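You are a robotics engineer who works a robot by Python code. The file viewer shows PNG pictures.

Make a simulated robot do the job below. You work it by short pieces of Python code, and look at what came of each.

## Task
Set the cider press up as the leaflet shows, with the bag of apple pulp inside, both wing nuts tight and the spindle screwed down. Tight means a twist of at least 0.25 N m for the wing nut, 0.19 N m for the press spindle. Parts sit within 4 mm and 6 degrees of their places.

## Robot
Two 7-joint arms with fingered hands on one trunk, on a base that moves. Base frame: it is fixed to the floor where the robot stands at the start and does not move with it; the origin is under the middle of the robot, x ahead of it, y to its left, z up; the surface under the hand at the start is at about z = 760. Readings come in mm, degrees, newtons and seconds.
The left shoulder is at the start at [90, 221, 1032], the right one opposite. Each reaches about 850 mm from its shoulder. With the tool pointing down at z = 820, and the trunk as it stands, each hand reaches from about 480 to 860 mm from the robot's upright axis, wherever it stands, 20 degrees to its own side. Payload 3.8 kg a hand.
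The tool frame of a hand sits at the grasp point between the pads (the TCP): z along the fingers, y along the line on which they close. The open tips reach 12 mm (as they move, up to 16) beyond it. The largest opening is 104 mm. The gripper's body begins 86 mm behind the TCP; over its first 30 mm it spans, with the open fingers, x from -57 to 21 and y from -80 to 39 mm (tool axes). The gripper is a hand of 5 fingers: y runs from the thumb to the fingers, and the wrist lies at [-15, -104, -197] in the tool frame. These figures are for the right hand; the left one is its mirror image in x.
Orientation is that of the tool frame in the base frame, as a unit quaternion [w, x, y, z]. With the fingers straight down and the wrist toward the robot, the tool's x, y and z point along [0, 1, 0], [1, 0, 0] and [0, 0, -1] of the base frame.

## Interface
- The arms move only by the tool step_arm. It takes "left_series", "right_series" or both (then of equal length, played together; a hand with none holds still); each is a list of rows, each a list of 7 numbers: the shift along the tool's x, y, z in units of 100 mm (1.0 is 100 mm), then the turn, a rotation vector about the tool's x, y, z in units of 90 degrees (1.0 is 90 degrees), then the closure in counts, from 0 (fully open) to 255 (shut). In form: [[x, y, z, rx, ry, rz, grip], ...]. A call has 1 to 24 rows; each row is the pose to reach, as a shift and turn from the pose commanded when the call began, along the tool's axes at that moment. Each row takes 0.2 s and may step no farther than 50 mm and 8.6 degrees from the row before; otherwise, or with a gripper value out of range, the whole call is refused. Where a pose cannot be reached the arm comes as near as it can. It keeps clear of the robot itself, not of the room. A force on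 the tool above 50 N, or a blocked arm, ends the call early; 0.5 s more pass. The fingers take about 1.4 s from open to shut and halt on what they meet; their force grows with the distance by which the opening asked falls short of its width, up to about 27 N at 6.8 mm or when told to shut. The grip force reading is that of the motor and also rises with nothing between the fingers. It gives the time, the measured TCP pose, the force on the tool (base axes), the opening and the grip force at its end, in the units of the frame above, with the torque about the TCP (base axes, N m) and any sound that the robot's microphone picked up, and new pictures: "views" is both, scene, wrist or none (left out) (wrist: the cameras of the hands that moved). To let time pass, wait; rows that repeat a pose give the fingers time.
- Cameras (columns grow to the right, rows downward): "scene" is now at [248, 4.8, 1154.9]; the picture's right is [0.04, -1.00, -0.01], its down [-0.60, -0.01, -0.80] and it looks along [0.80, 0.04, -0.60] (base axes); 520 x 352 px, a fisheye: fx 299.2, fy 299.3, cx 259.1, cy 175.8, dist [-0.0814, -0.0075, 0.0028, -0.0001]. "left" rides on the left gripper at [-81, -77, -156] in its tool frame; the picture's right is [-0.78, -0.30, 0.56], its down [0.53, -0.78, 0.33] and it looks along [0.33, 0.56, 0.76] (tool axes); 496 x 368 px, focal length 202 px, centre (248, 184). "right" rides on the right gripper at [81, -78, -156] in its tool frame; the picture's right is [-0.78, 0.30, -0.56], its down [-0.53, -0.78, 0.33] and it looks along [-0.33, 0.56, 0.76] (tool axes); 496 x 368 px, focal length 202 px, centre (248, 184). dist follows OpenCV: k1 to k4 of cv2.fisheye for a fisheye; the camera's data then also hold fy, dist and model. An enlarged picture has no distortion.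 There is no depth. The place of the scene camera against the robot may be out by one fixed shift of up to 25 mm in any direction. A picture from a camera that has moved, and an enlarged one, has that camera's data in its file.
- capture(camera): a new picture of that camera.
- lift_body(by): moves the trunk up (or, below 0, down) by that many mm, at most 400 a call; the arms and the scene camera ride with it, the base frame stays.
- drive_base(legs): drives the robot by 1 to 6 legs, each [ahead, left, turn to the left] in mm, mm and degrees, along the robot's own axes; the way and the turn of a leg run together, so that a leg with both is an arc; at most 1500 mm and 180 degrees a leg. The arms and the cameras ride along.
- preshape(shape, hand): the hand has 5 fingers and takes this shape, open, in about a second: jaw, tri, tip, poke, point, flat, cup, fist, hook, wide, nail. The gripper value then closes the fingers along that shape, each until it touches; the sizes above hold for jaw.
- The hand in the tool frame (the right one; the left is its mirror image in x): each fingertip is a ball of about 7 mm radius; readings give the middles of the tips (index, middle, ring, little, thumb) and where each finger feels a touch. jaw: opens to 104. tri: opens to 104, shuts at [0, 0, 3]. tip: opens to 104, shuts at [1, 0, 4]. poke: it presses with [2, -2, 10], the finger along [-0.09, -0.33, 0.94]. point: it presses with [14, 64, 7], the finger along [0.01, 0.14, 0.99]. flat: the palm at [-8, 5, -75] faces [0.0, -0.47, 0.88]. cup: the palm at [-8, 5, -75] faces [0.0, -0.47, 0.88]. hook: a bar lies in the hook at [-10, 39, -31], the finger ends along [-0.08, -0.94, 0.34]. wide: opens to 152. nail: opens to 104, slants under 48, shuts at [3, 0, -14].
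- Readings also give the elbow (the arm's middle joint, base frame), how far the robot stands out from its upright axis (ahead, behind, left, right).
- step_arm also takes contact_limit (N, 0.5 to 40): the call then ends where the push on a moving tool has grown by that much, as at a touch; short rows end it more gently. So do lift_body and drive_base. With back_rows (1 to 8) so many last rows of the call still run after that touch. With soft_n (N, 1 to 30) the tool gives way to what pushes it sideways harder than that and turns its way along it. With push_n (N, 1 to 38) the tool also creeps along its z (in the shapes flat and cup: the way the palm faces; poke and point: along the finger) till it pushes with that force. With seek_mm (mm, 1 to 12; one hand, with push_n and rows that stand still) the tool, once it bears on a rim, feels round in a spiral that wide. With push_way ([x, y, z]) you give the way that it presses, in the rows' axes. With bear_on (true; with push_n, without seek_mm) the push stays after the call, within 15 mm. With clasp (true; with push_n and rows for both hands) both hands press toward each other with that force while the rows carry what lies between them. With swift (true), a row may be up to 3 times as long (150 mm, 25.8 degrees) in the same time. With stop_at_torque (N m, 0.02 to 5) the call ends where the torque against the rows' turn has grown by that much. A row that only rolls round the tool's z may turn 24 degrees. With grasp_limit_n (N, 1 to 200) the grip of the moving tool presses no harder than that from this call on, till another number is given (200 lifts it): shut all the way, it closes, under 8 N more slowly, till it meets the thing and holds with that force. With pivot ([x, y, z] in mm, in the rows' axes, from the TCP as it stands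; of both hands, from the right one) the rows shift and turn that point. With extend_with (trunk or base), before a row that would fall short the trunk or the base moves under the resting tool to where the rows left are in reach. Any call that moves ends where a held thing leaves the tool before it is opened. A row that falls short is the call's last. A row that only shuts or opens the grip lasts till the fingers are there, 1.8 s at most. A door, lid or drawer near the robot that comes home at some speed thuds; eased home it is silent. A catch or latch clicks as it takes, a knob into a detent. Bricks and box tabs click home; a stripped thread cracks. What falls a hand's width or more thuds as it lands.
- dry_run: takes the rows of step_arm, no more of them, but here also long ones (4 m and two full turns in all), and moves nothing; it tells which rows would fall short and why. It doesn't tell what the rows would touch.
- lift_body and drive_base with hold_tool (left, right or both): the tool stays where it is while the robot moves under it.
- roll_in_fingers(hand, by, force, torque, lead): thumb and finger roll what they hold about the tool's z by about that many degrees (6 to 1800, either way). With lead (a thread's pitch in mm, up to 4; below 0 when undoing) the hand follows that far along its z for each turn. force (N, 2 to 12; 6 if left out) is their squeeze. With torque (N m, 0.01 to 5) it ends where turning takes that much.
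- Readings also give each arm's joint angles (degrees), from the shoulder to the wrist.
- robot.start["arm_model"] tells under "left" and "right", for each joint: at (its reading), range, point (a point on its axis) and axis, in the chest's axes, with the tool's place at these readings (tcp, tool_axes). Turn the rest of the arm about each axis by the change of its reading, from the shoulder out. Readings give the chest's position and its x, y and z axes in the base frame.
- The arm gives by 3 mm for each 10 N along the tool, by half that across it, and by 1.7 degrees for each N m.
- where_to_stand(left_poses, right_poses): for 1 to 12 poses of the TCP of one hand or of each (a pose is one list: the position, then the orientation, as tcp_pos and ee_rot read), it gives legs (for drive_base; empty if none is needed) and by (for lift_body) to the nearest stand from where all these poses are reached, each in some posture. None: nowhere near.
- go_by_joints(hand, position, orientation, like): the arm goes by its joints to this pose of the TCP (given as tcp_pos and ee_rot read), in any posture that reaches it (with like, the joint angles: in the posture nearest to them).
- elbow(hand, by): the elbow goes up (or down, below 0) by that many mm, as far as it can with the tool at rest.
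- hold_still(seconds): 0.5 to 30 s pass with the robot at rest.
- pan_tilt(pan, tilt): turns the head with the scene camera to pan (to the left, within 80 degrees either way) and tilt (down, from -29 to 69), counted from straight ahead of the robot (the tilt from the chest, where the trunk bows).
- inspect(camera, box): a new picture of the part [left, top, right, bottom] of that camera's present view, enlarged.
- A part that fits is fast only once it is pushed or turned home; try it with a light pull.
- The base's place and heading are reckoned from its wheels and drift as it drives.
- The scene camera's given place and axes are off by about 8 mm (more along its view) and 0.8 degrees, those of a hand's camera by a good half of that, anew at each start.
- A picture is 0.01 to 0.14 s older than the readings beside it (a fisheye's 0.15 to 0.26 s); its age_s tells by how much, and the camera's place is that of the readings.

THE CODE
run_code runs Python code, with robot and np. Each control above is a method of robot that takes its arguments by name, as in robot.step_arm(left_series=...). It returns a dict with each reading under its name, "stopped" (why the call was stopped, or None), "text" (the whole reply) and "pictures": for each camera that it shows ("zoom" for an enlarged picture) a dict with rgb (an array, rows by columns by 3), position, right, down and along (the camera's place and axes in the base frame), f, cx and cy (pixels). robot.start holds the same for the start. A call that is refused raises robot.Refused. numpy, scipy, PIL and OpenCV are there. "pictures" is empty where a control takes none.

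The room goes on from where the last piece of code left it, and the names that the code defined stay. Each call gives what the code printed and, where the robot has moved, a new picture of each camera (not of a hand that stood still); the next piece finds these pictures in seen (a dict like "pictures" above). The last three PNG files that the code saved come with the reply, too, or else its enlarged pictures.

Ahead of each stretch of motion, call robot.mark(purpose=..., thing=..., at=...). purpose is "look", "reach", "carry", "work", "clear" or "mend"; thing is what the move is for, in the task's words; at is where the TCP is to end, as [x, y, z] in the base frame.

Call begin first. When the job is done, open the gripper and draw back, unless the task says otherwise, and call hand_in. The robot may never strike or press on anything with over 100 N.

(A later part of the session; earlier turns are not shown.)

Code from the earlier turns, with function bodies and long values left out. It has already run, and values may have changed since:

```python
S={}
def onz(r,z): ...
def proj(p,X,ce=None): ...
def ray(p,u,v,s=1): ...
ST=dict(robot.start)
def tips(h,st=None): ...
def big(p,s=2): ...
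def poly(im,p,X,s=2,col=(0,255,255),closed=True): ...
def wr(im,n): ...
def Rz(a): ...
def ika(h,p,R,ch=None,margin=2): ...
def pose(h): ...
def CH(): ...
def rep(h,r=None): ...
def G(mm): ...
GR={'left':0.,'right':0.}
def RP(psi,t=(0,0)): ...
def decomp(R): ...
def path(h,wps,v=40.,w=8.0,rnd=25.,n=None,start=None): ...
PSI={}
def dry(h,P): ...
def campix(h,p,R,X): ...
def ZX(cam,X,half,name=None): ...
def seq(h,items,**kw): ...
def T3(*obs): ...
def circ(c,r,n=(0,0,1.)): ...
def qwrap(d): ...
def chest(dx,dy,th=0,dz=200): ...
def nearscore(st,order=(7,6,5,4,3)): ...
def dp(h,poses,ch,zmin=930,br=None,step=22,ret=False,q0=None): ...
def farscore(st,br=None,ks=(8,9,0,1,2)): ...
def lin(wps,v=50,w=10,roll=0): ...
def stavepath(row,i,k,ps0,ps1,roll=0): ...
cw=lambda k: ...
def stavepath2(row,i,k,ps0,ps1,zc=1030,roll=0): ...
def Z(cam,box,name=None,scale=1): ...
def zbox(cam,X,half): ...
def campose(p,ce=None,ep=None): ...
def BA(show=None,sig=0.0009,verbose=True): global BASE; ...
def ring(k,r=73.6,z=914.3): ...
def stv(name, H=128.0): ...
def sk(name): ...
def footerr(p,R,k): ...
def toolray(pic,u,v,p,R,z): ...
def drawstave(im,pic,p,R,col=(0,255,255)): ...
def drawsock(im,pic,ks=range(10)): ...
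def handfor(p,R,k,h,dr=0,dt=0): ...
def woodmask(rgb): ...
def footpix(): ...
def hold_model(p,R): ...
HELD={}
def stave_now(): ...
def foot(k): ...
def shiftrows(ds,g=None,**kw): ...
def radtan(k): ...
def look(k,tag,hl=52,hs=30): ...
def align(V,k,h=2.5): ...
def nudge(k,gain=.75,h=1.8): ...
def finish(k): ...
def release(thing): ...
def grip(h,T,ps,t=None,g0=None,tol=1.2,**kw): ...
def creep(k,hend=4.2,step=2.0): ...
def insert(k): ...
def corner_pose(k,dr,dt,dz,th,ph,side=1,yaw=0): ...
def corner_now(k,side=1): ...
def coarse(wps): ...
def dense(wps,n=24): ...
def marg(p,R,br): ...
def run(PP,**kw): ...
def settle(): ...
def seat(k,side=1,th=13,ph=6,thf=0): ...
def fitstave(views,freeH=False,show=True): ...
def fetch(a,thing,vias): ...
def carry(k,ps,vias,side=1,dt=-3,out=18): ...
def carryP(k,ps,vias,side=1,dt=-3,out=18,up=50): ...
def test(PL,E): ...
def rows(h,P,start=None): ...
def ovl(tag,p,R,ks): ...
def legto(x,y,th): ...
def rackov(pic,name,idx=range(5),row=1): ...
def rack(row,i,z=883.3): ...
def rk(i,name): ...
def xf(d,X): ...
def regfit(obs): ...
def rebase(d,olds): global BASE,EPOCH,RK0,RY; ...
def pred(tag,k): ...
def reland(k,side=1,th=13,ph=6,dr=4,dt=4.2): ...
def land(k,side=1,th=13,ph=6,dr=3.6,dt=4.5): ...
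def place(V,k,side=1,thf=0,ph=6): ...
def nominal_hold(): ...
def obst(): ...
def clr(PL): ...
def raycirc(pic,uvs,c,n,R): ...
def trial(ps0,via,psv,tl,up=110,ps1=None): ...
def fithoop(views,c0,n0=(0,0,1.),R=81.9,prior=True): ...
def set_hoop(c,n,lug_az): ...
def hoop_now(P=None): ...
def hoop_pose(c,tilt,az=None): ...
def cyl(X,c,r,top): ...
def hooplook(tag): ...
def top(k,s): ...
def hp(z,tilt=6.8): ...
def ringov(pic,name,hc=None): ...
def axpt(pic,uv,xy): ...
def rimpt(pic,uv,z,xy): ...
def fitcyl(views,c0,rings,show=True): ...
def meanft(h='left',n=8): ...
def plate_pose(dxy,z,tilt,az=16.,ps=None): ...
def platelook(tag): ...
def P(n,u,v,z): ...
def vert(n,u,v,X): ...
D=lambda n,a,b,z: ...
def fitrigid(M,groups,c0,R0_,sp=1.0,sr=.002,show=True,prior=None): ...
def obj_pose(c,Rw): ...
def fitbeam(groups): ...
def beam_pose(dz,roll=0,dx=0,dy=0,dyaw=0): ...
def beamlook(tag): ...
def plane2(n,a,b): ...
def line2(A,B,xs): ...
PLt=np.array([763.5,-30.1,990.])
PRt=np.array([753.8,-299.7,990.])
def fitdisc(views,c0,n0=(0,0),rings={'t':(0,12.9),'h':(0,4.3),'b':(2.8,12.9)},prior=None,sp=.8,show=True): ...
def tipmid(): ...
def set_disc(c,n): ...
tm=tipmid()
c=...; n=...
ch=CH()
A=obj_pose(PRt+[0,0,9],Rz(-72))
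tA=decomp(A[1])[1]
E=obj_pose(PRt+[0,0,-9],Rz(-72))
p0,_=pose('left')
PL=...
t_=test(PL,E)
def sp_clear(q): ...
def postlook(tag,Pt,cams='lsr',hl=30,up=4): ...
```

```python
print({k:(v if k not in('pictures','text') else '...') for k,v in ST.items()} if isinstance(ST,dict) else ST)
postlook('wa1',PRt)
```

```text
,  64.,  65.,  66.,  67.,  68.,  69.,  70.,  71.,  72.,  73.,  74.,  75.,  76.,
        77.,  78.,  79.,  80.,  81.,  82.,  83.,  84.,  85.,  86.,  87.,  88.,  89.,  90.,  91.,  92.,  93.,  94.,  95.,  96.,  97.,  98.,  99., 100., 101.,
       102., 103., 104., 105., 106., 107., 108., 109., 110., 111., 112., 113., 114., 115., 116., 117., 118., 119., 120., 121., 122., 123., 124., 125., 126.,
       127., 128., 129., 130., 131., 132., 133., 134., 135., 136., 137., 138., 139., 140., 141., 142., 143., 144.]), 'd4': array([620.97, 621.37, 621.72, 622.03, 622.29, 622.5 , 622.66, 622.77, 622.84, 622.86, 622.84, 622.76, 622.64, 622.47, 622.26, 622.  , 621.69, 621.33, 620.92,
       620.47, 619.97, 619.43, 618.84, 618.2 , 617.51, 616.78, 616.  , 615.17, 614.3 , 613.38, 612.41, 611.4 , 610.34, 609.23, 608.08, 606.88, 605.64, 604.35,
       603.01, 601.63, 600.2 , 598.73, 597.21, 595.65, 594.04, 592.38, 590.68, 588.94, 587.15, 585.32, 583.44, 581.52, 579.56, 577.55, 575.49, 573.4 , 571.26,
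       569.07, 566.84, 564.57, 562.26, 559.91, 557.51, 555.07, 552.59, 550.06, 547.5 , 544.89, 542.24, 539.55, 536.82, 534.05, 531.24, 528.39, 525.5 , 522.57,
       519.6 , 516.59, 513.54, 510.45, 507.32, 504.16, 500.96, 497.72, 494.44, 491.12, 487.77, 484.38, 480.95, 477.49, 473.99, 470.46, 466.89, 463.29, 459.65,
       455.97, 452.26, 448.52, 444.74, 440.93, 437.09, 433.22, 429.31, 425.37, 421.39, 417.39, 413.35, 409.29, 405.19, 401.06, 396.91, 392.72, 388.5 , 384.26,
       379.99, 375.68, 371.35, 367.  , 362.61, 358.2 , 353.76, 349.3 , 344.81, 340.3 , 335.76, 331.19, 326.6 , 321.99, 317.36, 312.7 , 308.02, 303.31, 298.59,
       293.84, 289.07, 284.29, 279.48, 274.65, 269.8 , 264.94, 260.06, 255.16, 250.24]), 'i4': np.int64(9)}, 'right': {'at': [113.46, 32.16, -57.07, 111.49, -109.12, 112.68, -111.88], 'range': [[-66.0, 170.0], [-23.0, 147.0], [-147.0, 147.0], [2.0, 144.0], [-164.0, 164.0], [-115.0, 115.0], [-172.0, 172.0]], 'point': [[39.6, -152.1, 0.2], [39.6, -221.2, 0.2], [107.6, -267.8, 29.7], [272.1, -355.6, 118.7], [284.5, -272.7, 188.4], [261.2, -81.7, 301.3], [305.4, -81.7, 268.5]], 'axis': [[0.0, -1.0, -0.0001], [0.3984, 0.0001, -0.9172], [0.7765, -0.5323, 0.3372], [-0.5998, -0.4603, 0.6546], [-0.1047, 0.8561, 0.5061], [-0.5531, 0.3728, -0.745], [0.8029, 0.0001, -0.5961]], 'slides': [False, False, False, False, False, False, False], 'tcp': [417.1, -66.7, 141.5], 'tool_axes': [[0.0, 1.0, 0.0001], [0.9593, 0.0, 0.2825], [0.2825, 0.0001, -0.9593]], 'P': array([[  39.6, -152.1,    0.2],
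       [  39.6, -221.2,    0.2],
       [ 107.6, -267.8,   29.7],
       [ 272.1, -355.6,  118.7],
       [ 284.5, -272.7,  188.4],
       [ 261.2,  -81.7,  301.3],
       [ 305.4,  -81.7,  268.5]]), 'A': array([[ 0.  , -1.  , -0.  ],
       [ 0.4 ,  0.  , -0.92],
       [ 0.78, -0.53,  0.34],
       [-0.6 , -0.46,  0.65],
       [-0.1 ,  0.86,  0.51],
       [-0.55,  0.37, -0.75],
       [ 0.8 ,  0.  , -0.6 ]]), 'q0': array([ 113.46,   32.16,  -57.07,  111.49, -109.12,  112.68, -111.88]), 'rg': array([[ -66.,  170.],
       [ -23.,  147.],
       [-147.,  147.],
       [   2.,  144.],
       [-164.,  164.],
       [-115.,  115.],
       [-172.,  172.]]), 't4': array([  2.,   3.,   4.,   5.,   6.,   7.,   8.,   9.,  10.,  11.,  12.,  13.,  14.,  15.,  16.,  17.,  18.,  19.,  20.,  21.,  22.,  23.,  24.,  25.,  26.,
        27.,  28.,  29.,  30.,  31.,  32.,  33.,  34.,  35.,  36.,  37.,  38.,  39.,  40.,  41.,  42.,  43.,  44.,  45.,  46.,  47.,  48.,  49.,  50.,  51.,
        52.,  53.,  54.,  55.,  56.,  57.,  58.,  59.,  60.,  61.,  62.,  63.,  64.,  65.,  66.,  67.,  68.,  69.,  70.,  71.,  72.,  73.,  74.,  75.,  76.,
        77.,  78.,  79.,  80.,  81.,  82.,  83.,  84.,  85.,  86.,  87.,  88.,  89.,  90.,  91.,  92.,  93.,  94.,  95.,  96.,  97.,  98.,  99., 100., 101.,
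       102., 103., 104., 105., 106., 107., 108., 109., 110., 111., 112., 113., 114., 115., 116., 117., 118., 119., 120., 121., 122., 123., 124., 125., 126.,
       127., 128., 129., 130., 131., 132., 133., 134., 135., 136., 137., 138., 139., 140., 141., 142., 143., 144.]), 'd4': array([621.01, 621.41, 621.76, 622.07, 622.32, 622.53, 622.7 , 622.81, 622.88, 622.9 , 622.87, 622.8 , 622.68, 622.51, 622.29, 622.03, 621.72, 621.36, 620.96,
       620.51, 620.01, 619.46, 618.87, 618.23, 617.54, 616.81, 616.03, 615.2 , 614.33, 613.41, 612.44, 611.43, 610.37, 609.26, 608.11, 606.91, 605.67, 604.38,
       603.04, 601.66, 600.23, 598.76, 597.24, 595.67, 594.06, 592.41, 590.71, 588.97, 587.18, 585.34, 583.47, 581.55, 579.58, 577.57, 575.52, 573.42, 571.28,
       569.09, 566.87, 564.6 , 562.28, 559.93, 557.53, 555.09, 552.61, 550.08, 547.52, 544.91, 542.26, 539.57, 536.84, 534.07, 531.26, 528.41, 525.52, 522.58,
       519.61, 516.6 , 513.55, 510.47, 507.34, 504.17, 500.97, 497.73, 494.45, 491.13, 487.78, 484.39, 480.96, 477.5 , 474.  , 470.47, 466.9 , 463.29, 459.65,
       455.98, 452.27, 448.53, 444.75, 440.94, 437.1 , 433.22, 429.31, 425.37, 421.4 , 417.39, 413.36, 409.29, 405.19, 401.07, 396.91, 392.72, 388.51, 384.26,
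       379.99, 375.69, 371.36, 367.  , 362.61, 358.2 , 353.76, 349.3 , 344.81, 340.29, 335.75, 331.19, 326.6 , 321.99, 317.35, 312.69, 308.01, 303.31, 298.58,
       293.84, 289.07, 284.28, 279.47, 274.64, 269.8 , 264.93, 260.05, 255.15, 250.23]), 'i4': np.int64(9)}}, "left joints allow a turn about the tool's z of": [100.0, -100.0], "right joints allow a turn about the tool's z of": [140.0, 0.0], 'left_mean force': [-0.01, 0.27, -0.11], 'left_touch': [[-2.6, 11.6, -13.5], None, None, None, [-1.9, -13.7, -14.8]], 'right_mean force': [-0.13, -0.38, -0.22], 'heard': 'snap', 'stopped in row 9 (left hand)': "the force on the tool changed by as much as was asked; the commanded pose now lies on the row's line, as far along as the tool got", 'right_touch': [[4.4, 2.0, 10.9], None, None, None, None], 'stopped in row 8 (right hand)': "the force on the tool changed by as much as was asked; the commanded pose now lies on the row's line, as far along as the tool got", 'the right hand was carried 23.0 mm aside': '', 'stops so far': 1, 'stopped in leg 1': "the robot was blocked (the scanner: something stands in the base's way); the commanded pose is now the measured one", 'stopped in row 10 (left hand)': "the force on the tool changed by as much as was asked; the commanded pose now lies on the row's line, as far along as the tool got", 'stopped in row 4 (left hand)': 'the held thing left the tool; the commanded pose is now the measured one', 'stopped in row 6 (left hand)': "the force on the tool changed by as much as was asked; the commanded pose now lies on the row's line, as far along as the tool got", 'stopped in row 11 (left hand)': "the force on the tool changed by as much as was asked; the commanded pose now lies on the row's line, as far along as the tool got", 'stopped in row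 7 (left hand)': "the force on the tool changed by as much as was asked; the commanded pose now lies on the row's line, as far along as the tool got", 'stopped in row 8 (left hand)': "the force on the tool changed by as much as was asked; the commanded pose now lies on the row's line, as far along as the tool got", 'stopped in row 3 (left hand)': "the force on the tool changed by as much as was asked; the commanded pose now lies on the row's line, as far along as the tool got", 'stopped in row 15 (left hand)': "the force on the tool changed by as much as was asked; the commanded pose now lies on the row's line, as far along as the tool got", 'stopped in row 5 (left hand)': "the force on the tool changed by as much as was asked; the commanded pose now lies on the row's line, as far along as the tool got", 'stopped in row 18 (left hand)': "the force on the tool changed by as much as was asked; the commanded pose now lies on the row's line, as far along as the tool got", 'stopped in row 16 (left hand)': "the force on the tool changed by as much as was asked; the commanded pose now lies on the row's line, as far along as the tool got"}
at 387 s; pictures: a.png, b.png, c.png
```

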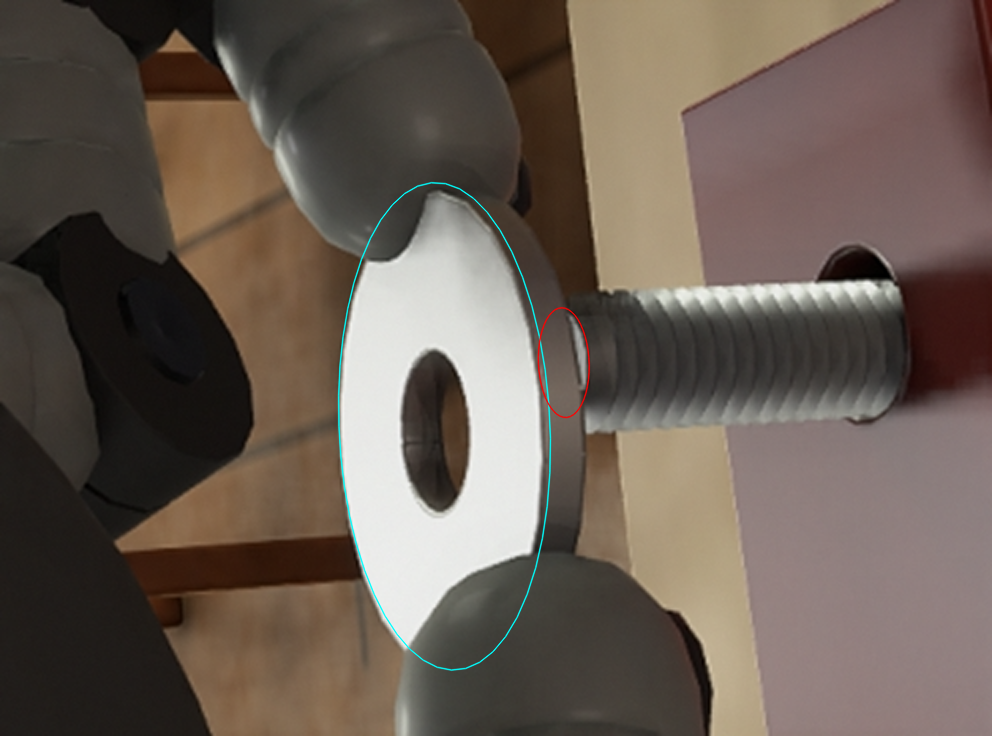

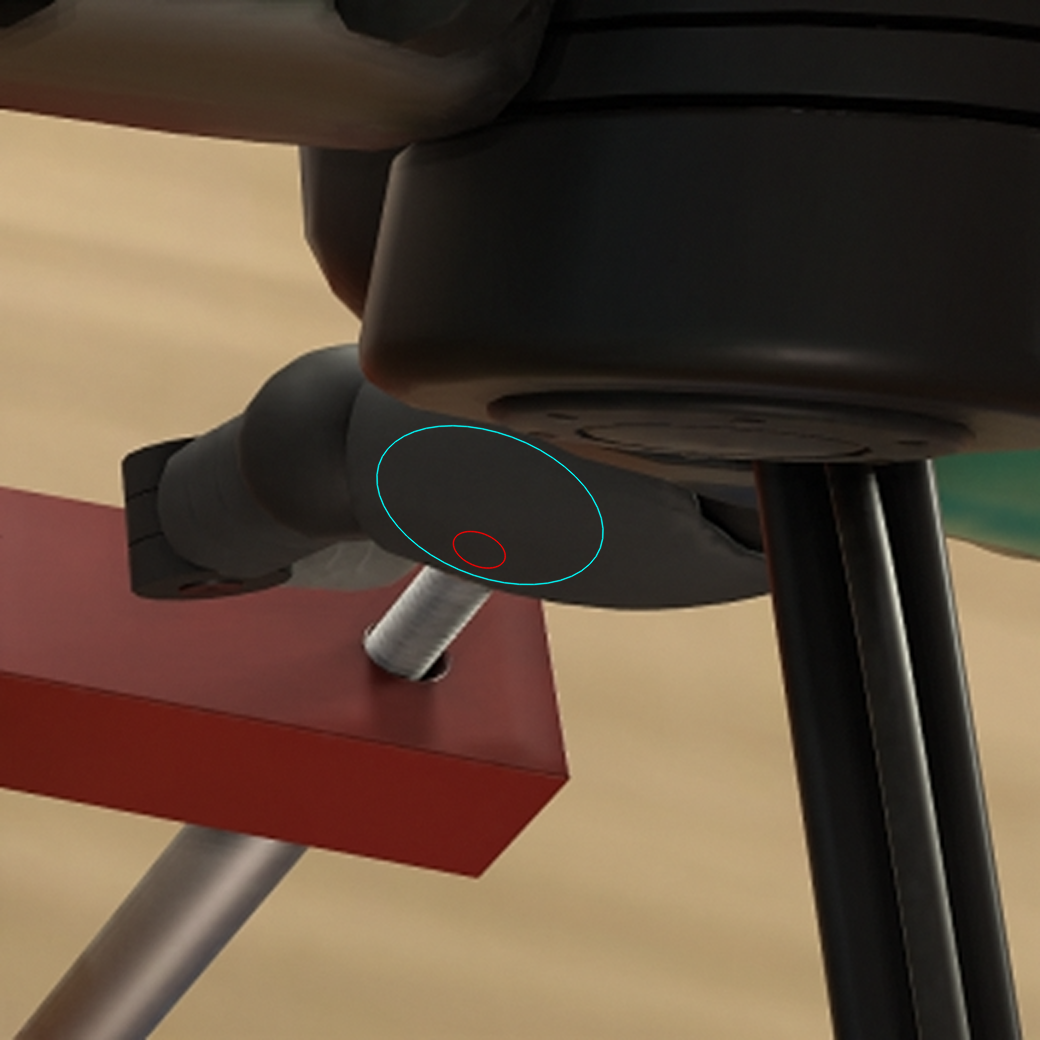

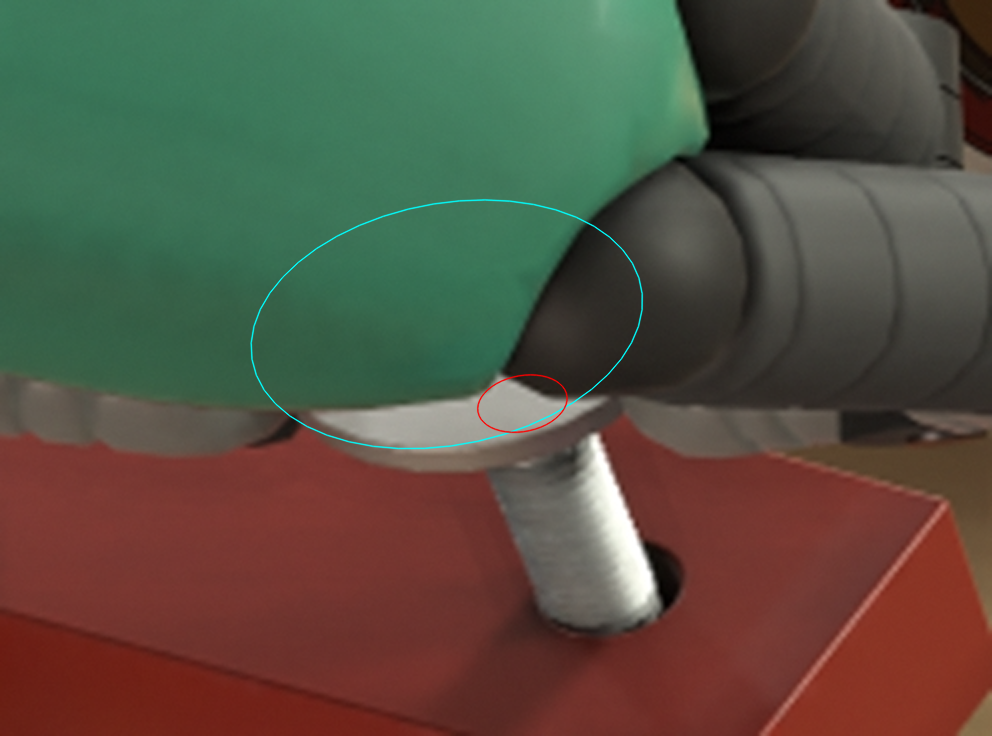

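```python
c0,Rw=hoop_now()
vl=(S['wa1l'],{'t':[(440,192),(480,218),(515,285),(540,400),(541,490),(533,550),(365,262),(345,340),(341,430),(355,530),(380,610)],
  'h':[(435,349),(402,420),(440,512),(468,440)],'b':[(540,245),(565,300),(584,450),(578,550)]})
print(fitdisc([vl],c0))
vr=(S['wa1r'],{'t':[(345,432),(420,447),(520,432),(570,412),(605,398)],'b':[(340,447),(430,473),(520,461),(600,428)]})
print(fitdisc([vl,vr],c0))
for nm,uvs in(('wa1l',[(600,361),(750,355),(880,350)]),('wa1r',[(547,462),(575,535),(598,600)]),('wa1s',[(458,580),(430,620),(405,652)])):
    pic=S[nm]
    for z in (988,980,970):
        print(nm,z,np.round(np.array(proj(pic,np.array([PRt[0],PRt[1],z])))*2,0))
    print('  cam',np.round(pic['position'],0),'f',round(pic['f']),uvs)
```

```text
centre [ 756.05 -296.83  997.32] n [ 0.01 -0.    1.  ] tilt 0.9 rms 0.85
(array([ 756.05, -296.83,  997.32]), array([ 0.02, -0.  ,  1.  ]))
centre [ 755.91 -296.76  997.32] n [ 0.01 -0.    1.  ] tilt 0.9 rms 0.82
(array([ 755.91, -296.76,  997.32]), array([ 0.02, -0.  ,  1.  ]))
wa1l 988 [595. 361.]
wa1l 980 [719. 355.]
wa1l 970 [867. 348.]
  cam [ 596. -268. 1077.] f 1653 [(600, 361), (750, 355), (880, 350)]
wa1r 988 [530. 421.]
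wa1r 980 [558. 491.]
wa1r 970 [593. 575.]
  cam [ 485. -544. 1359.] f 2860 [(547, 462), (575, 535), (598, 600)]
wa1s 988 [471. 560.]
wa1s 980 [437. 601.]
wa1s 970 [395. 650.]
  cam [ 383.  -52. 1373.] f 1940 [(458, 580), (430, 620), (405, 652)]
at 387 s; pictures: none, as the robot has not moved
```

```python
for k in ST:
    if k.startswith('left') and len(str(ST[k]))<260: print(k,ST[k])
print([k for k in ST if not k.startswith(('left','right','stopped'))])
import dis
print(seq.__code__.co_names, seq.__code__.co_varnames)
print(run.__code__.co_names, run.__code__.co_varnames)
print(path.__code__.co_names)
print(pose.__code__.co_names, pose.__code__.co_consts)
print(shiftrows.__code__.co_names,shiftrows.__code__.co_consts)
print(obj_pose(PRt+[0,0,9],Rz(-72)))
```

```text
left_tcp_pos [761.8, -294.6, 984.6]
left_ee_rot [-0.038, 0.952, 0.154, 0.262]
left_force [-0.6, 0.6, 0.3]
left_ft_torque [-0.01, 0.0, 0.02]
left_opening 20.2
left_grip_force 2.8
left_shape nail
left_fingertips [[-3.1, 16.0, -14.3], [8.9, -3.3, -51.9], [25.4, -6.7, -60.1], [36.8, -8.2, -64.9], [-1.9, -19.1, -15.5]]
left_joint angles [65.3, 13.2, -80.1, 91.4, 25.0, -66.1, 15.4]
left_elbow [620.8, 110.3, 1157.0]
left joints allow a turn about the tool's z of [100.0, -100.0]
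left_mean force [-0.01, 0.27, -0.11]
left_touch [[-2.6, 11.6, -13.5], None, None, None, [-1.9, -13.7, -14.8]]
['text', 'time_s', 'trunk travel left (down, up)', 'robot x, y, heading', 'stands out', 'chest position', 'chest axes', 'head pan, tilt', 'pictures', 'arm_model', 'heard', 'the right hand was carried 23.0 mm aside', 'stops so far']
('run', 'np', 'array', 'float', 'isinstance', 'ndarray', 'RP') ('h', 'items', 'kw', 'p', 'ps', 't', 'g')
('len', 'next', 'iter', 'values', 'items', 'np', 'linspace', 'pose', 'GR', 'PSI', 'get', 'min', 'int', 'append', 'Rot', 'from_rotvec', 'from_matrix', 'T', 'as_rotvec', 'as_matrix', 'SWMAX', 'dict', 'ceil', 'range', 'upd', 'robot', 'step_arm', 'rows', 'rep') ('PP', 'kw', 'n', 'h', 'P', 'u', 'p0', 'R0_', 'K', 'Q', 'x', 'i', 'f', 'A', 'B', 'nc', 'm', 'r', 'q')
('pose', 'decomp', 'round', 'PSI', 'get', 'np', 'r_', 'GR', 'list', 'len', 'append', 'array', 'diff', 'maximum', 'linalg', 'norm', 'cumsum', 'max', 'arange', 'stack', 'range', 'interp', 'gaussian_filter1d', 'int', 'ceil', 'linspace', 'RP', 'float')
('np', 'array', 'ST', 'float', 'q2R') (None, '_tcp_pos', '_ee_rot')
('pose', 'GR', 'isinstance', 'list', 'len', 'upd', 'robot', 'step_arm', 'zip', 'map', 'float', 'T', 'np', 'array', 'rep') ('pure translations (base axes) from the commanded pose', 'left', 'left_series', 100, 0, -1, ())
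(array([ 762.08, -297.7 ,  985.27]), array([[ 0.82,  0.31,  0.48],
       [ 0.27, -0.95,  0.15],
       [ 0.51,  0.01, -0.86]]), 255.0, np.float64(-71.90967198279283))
at 387 s; pictures: none, as the robot has not moved
```

```python
set_disc(np.array([755.6,-296.8,997.4]),np.array([0.015,0,1.0]))
robot.mark(purpose='carry',thing='washer',at=[760,-297.6,968])
d=np.array([-1.8,-3.0,-2.0])
shiftrows([d*0.4,d*0.8,d,d])
settle()
print(pose('left')[0],hoop_now()[0])
postlook('wa2',PRt,cams='lr')
```

```text
left t 387.7 p [ 760.6 -300.2  983.7] psi -71.8 tilt [-0.59 30.79] F [0.0, 0.2, 0.3] T [0.03, 0.01, 0.02] open 20.2 gf 2.8 q [65.2, 12.3, -80.2, 90.4, 24.8, -66.0, 15.4] stop: None
    left_touch: [[-3.3, 11.0, -13.5], -, -, -, [-2.5, -12.7, -14.9]] | left joints allow a turn about the tool's z of: [90.0, -90.0] | stops so far: 1
[ 760.4 -298.9  983.2] [ 754.18 -301.1   995.99]
at 388 s; pictures: scene, left, a.png, c.png
```

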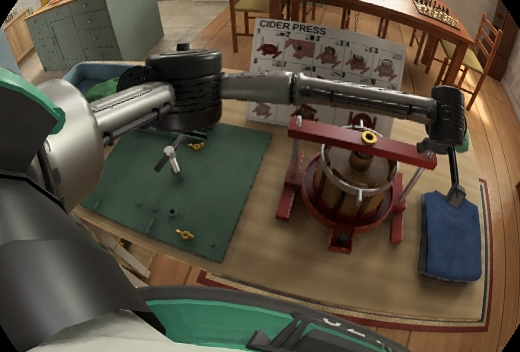

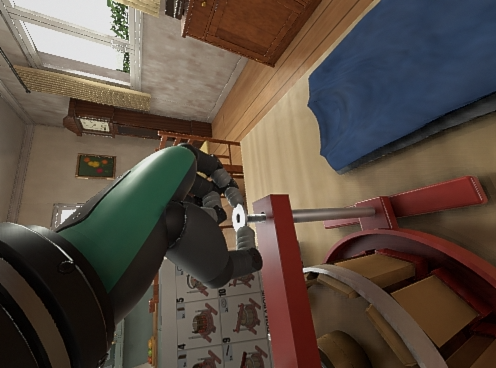

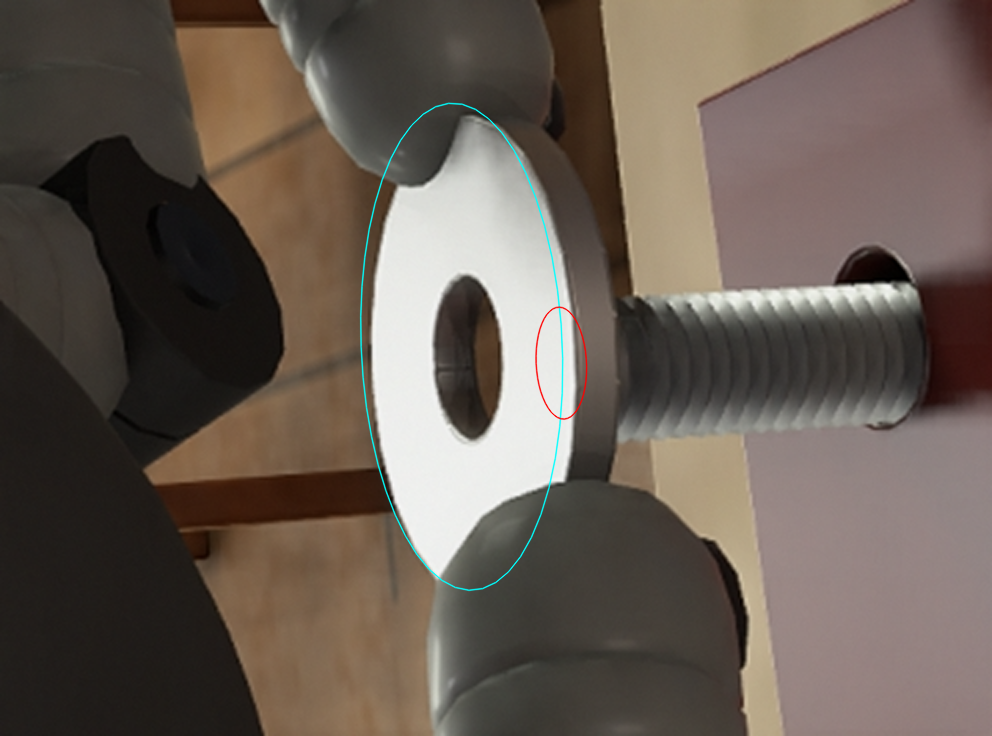

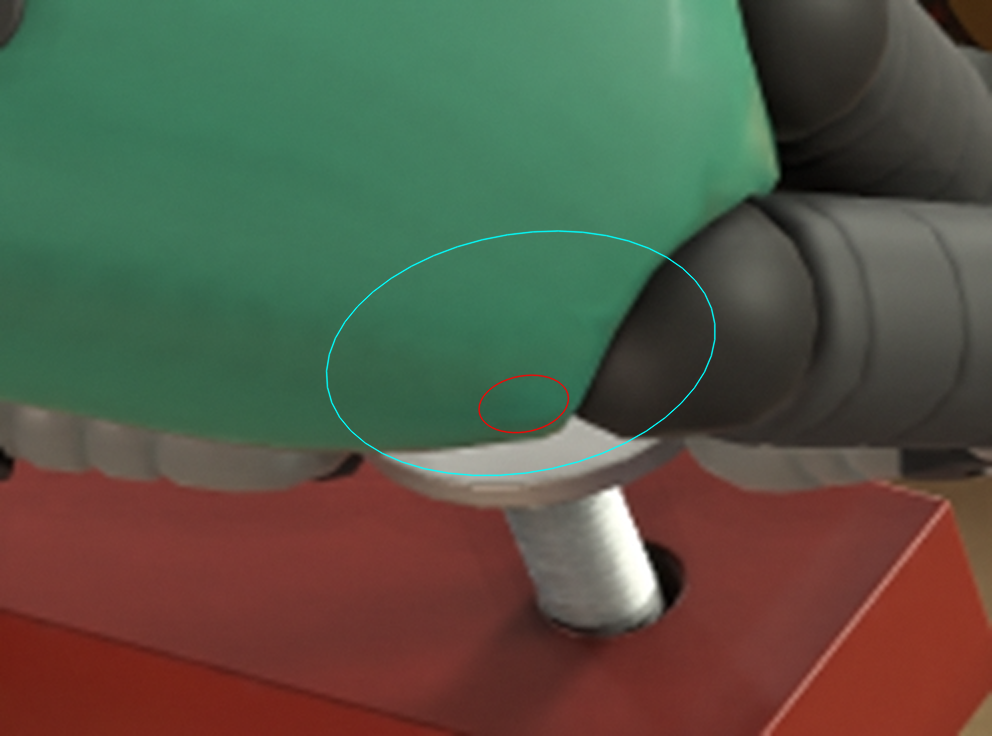

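```python
c0,Rw=hoop_now()
vl=(S['wa2l'],{'t':[(470,116),(510,140),(548,205),(572,320),(574,410),(567,475),(397,187),(377,265),(372,355),(386,455),(412,535)],
  'h':[(466,275),(434,345),(472,440),(502,365)],'b':[(572,170),(598,225),(616,375),(610,475)]})
vr=(S['wa2r'],{'t':[(405,462),(490,478),(580,462),(630,442)],'b':[(400,480),(490,506),(580,494),(660,462)]})
print(fitdisc([vl],c0)); print(fitdisc([vl,vr],c0))
print(pose('left')[0], robot.capture(camera='left')['left_tcp_pos'] if False else '')
```

```text
centre [ 755.93 -300.83  994.6 ] n [ 0.01 -0.    1.  ] tilt 0.7 rms 1.09
(array([ 755.93, -300.83,  994.6 ]), array([ 0.01, -0.  ,  1.  ]))
centre [ 755.54 -300.72  994.76] n [ 0.01 -0.    1.  ] tilt 0.8 rms 1.01
(array([ 755.54, -300.72,  994.76]), array([ 0.01, -0.  ,  1.  ]))
[ 760.4 -298.9  983.2]
at 388 s; pictures: none, as the robot has not moved
```

```python
set_disc(np.array([755.3,-300.5,995.0]),np.array([0.012,0,1.0]))
ds=[np.array([-0.8,0.4,-0.5]),np.array([-1.3,0.6,-1.2])]+[np.array([-1.3,0.6,-z]) for z in (2.2,3.2,4.2,5.4,6.8,8.4,10,11.5)]
shiftrows(ds,contact_limit=2.0)
settle()
print(pose('left')[0],hoop_now()[0])
postlook('wa3',PRt,cams='lr',up=-4)
```

```text
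left t 390.5 p [ 759.3 -299.4  971.5] psi -71.8 tilt [-0.48 30.81] F [0.1, -0.2, -0.3] T [0.02, 0.0, 0.0] open 20.2 gf 2.6 q [64.1, 12.3, -80.8, 90.0, 23.5, -65.1, 15.9] stop: None
    left_touch: [[-2.0, 11.2, -12.6], -, -, -, [-1.4, -13.1, -15.4]] | left joints allow a turn about the tool's z of: [90.0, -90.0] | stops so far: 1
[ 759.3 -299.5  971.6] [ 754.2 -301.1  983.4]
at 391 s; pictures: scene, left, a.png, c.png
```

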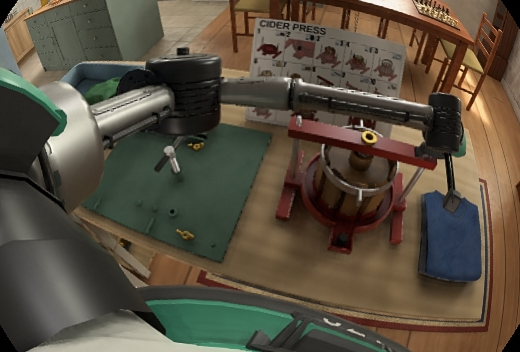

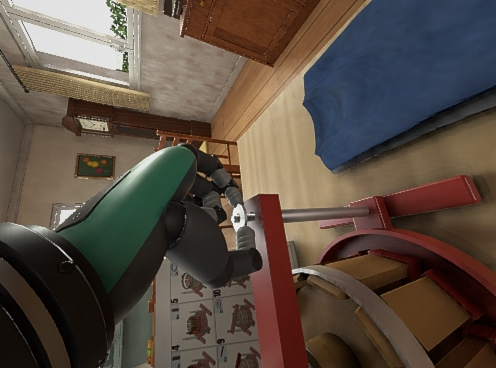

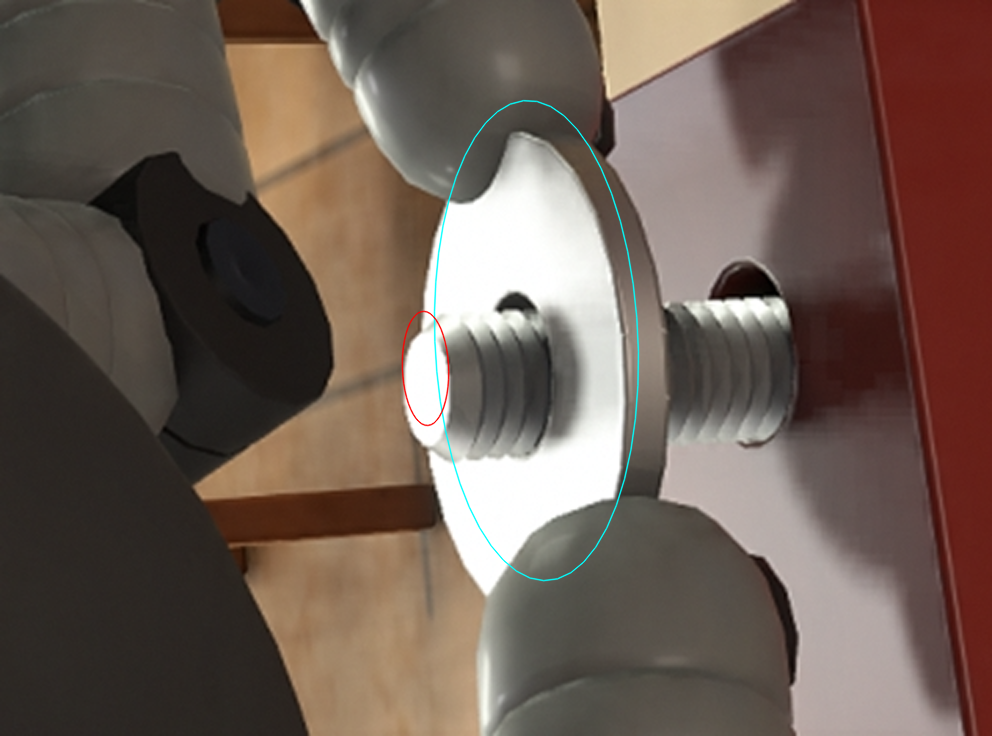

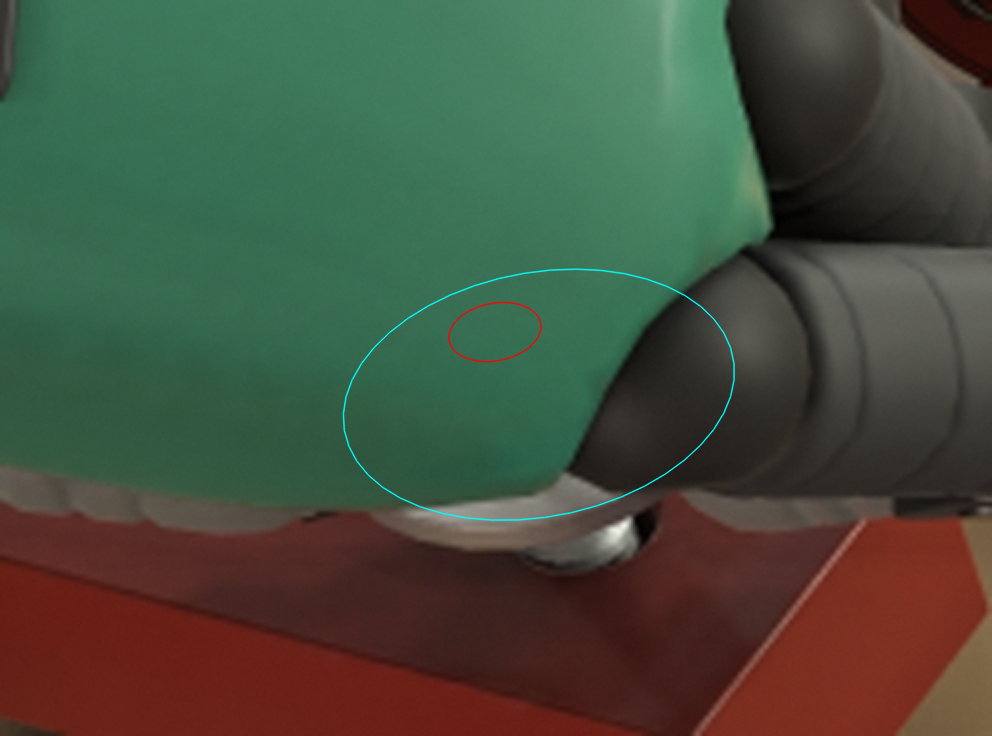

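```python
shiftrows([np.array([0,0.3,-1.5]),np.array([0,0.5,-2.8])],contact_limit=1.5)
robot.mark(purpose='clear',thing='washer',at=[759,-299,1030])
g=G(36)
shiftrows([np.array([0,0,0.]),np.array([0,0,0.5]),np.array([0,0,1.0])],g=g)
print(pose('left')[0])
postlook('wa4',PRt,cams='l',up=-10)
```

```text
left t 391.7 p [ 759.8 -298.2  969.1] psi -71.8 tilt [-0.48 30.81] F [0.0, 0.2, -1.4] T [-0.04, 0.0, 0.03] open 20.2 gf 2.9 q [63.9, 12.5, -80.9, 89.9, 23.3, -64.8, 16.0] stop: None
    left_touch: [[-2.4, 11.6, -14.8], -, -, -, [-2.4, -13.0, -15.7]] | left joints allow a turn about the tool's z of: [90.0, -90.0] | stops so far: 1
left t 393.4 p [ 759.3 -299.   972.6] psi -71.8 tilt [-0.48 30.81] F [-0.3, 1.0, -0.6] T [-0.01, -0.01, 0.0] open 36.2 gf 0.1 q [64.0, 12.4, -80.8, 89.9, 23.4, -64.9, 15.9] stop: None
    left joints allow a turn about the tool's z of: [90.0, -90.0] | stops so far: 1
[ 759.3 -299.   972.6]
at 393 s; pictures: scene, left, a.png
```

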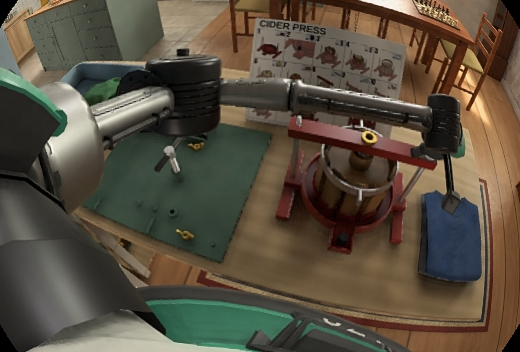

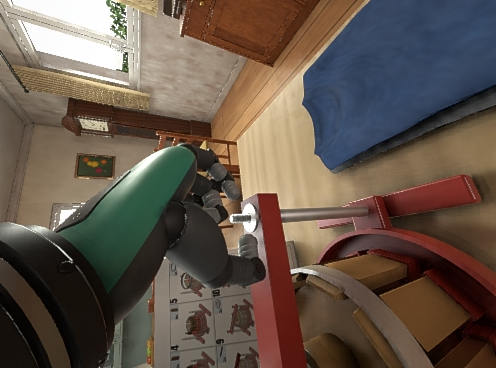

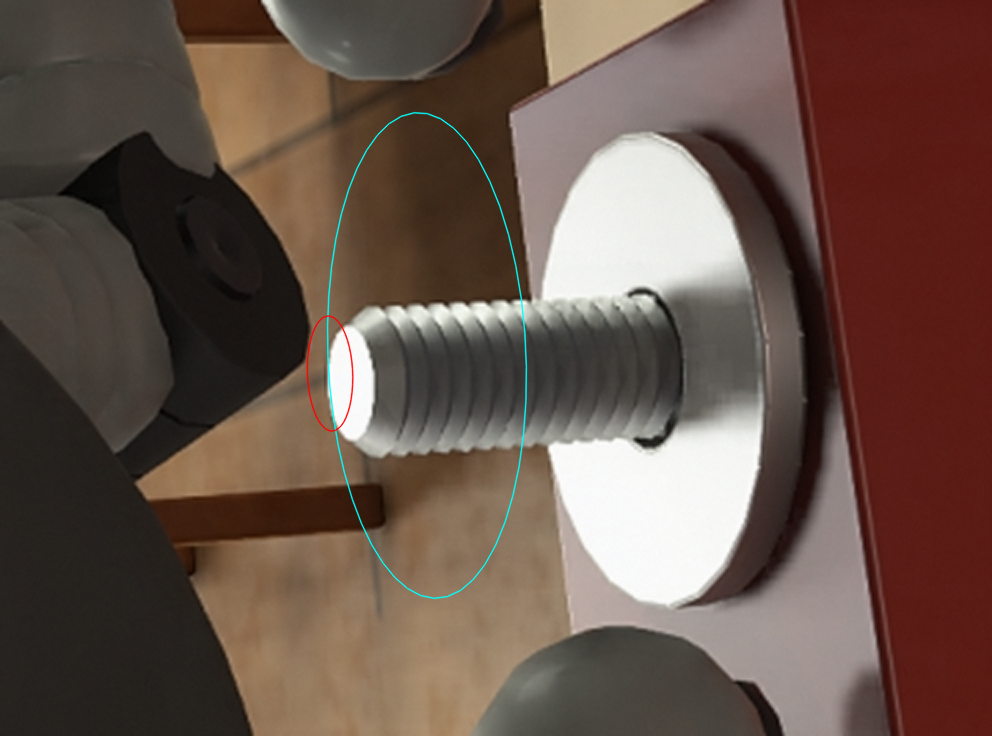

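```python
print(tipmid(), ST['left_fingertips'])
WB=np.array([649.4,490.8,768.7])
g=G(36)
Rg=RP(-30)
tm=np.array([-2.5,-1.0,0])
pB=WB-Rg@tm; pB[2]=795
print(pB)
wps=[(np.array([762,-297,1030.]),-68,(0,22),g),(np.array([745,-100,1040.]),-50,(0,5),g),(np.array([715,200,1000.]),-35,(0,0),g),(np.array([665,440,880.]),-30,(0,0),g),(np.array([pB[0],pB[1]-3,830.]),-30,(0,0),g),(pB,-30,(0,0),g)]
PL=path('left',wps,v=45,w=8)
print(len(PL))
for q in PL: print(np.round(q[0]),round(q[3]))
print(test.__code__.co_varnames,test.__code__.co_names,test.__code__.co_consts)
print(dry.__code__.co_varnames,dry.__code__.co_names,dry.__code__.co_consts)
```

```text
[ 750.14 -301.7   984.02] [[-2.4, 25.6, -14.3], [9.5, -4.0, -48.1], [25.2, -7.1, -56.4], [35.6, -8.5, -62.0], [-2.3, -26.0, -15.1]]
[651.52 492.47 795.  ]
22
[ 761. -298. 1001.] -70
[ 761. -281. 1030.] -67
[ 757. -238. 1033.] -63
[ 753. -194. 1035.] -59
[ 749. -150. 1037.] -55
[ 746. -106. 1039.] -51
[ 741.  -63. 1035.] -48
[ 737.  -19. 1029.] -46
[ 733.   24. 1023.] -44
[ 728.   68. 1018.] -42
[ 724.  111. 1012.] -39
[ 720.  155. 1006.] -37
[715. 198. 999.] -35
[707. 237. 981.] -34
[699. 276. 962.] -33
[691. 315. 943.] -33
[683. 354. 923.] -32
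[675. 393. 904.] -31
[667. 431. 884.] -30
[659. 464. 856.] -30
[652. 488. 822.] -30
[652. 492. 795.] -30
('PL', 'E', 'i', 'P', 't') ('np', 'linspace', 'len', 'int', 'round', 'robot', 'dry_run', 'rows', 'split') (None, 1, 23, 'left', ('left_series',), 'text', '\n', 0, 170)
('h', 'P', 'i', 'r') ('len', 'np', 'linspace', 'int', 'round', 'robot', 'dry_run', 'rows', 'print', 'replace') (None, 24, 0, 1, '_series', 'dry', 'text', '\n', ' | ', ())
at 393 s; pictures: none, as the robot has not moved
```

```python
print(test(PL,None) if False else '')
dry('left',PL)
robot.mark(purpose='reach',thing='washer',at=[651.5,492.5,763])
run({'left':PL})
settle()
print(pose('left')[0],tipmid())
S['wb1l']=ZX('left',WB+[0,0,6],36)
im=big(S['wb1l']); poly(im,S['wb1l'],circ(WB+[0,0,2.8],12.9)); 
tmid=tipmid(); poly(im,S['wb1l'],np.array([tmid,[tmid[0],tmid[1],771.5]]),col=(255,0,0),closed=False)
wr(im,'a')
```

```text
dry left 22 every row is in reach | left fingertips at the last pose, as now bent (base frame): [[674.0, 479.0, 807.0], [654.0, 503.0, 841.0], [660.0, 518.0, 849.0], [664.0, 528.0, 855.0], [630.0, 504.0, 808.0]]
left t 399.2 p [652.5 493.4 793.3] psi -30.0 tilt [ 0.06 -0.1 ] F [-0.3, 0.3, 0.6] T [0.02, -0.04, 0.03] open 36.2 gf 0.0 q [-24.2, 37.7, 47.4, 65.6, 82.0, -68.0, -79.0] stop: None
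    left joints allow a turn about the tool's z of: [50.0, -230.0] | stops so far: 1
[652.7 493.6 793.3] [651.41 491.63 808.  ]
Traceback (most recent call last):
  File "code215", line 11, in <module>
    wr(im,'a')
    ~~^^^^^^^^
  File "code11", line 15, in wr
    def wr(im,n): Image.fromarray(im).save(n)
                  ~~~~~~~~~~~~~~~~~~~~~~~~^^^
ValueError: unknown file extension:
at 400 s; pictures: scene, left, 878_zoom.png
```

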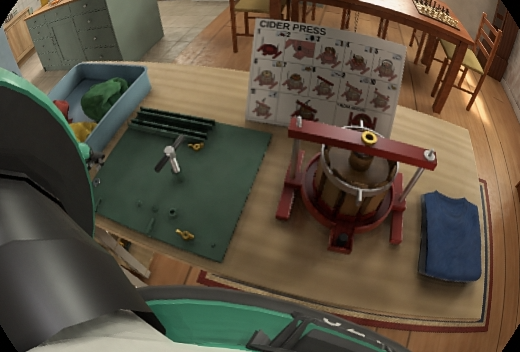

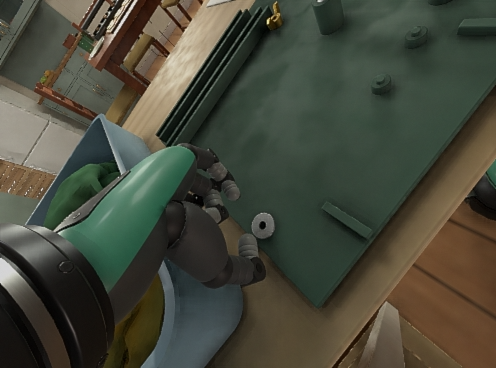

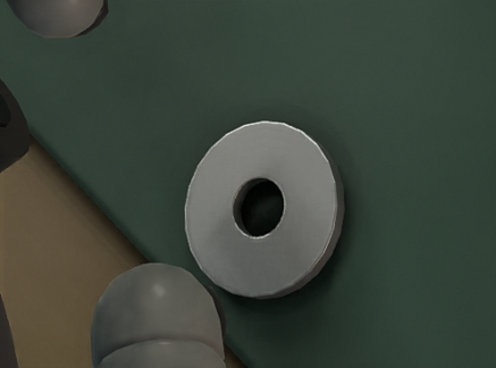

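```python
wr(im,'a.png')
v=(S['wb1l'],{'t':[(545,243),(620,282),(665,350),(672,430),(640,520),(570,580),(510,593),(430,565),(380,490),(371,420),(395,335),(460,265)],'h':[(525,354),(570,405),(512,476),(467,420)]})
print(fitdisc([v],WB+[0,0,2.8]))
print(P('wb1l',519/2,416/2,771.5) if False else onz(ray(S['wb1l'],519,416,2),771.5))
```

```text
centre [648.56 493.4  770.32] n [-0.02  0.02  1.  ] tilt 1.7 rms 0.63
(array([648.56, 493.4 , 770.32]), array([-0.02,  0.02,  1.  ]))
[647.71 493.2  771.5 ]
at 400 s; pictures: a.png
```

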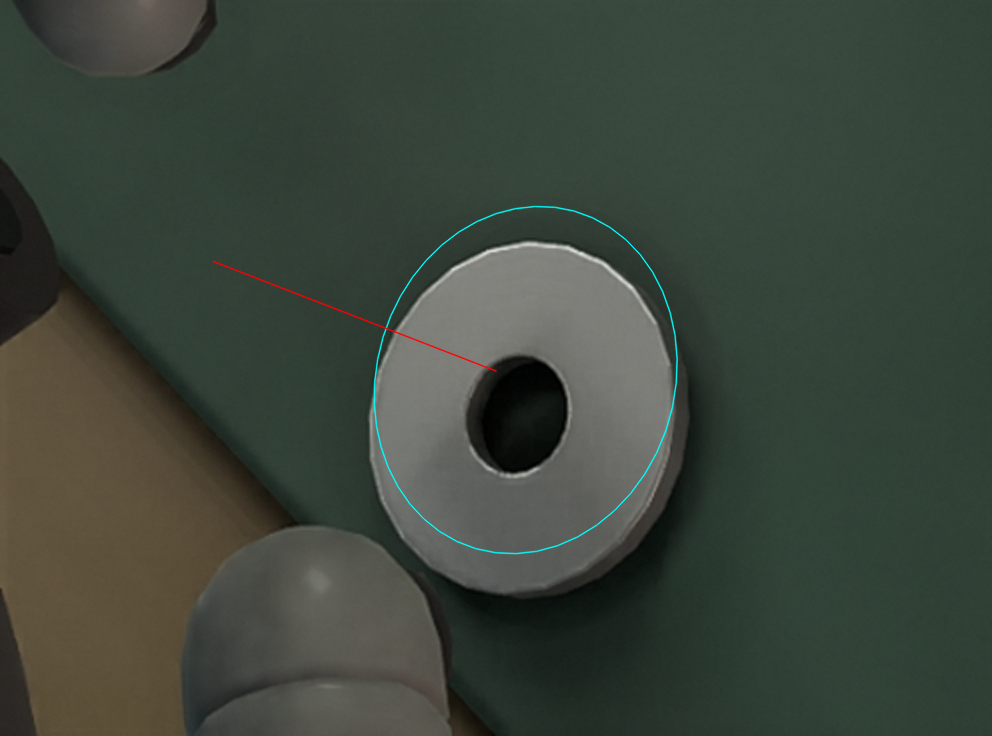

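```python
for uv in [(60,268),(300,525),(495,735)]: print(np.round(onz(ray(S['wb1l'],*uv,2),768.7),1))
WB=np.array([648.2,493.3,768.7])
d=WB-tipmid(); d[2]=767.0-pose('left')[0][2]
print(d)
shiftrows([np.array([d[0]*.6,d[1]*.6,d[2]*.3]),np.array([d[0],d[1],d[2]*.65]),np.array([d[0],d[1],d[2]*.9]),d,d])
settle()
print(pose('left')[0],tipmid())
def wlook(tag,C):
    S[tag]=ZX('left',C+[0,0,3],32)
    im=big(S[tag]); poly(im,S[tag],circ(C+[0,0,2.8],12.9))
    tp=np.array(tips('left')); tm=tipmid()
    for q in (tp[0],tp[4]): poly(im,S[tag],np.array([q,[q[0],q[1],C[2]+2.8]]),col=(255,0,0),closed=False)
    poly(im,S[tag],np.array([[tp[0][0],tp[0][1],C[2]+2.8],[tp[4][0],tp[4][1],C[2]+2.8]]),col=(255,255,0),closed=False)
    wr(im,'a.png')
wlook('wb2l',WB)
```

```text
[695.3 508.5 768.7]
[660.6 511.1 768.7]
[636.8 512.9 768.7]
[ -3.21   1.67 -26.3 ]
left t 401.1 p [650.3 496.3 766.3] psi -30.0 tilt [ 0.16 -0.04] F [0.7, 0.4, 0.2] T [-0.02, -0.02, -0.01] open 36.2 gf 0.0 q [-21.0, 37.6, 45.5, 59.5, 82.1, -66.5, -83.4] stop: None
    left joints allow a turn about the tool's z of: [40.0, -220.0] | stops so far: 1
[650.5 496.3 766.5] [649.21 494.33 781.2 ]
at 402 s; pictures: scene, left, a.png
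```

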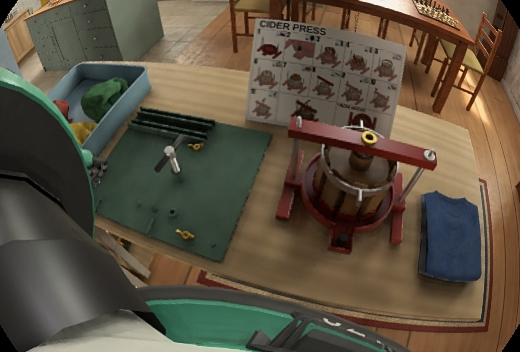

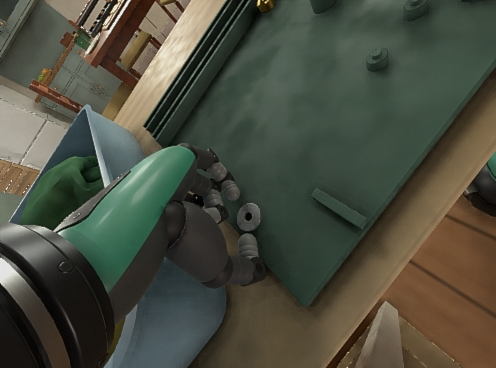

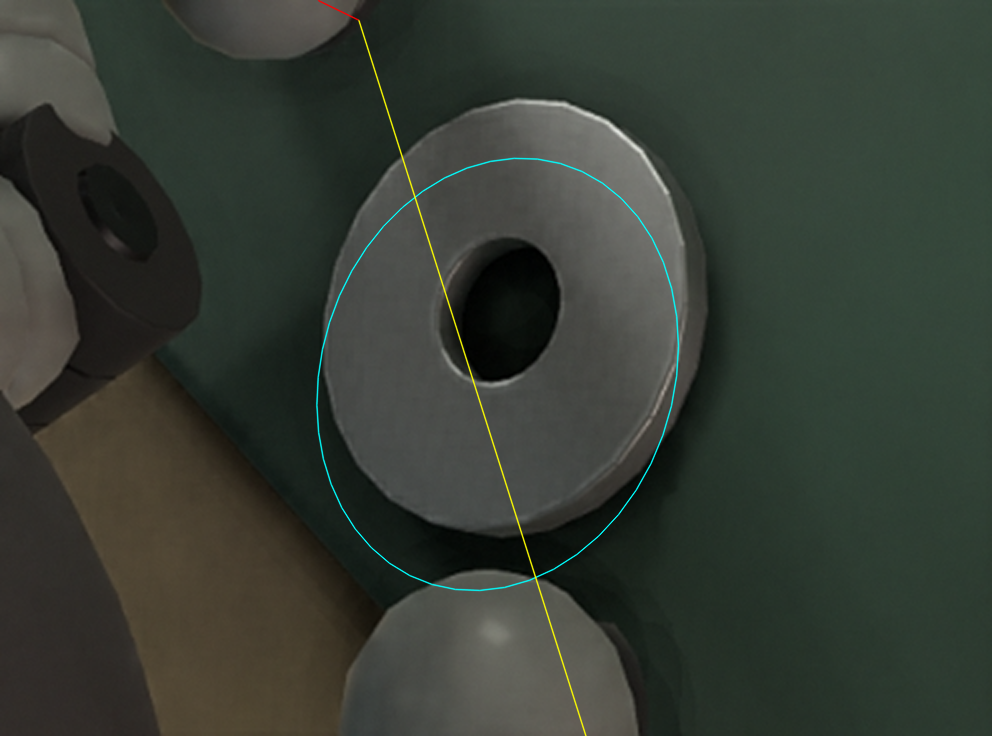

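```python
v=(S['wb2l'],{'t':[(545,100),(620,135),(672,205),(685,300),(660,400),(590,490),(500,527),(410,512),(345,430),(324,340),(350,225),(430,128)],'h':[(515,237),(561,295),(490,385),(437,320)]})
c,n=fitdisc([v],WB+[0,0,2.8])
c2=onz(ray(S['wb2l'],500,311,2),771.5); print(c2)
p,R=pose('left'); print('tool',R.T@(c-p),R.T@(c2-p),ST['left_fingertips'])
print(S['wb2l']['position'],S['wb1l']['position'],S['wb2l'].get('age_s'),S['wb1l'].get('age_s'))
wlook('wb3l',np.array([c[0],c[1],768.7])); print(S['wb3l']['position'])
```

```text
centre [649.8  490.18 771.94] n [-0.03  0.03  1.  ] tilt 2.1 rms 0.71
[649.94 490.25 771.5 ]
tool [-5.65  2.43 -5.45] [-5.51  2.52 -5.01] [[-2.4, 25.6, -14.3], [8.8, -4.4, -47.8], [25.2, -7.1, -56.4], [35.6, -8.5, -62.0], [-2.3, -26.0, -15.1]]
[543.9 462.8 924.9] [545.3 463.8 949.1] 0.044 0.035
[543.9 462.8 924.9]
at 402 s; pictures: a.png
```

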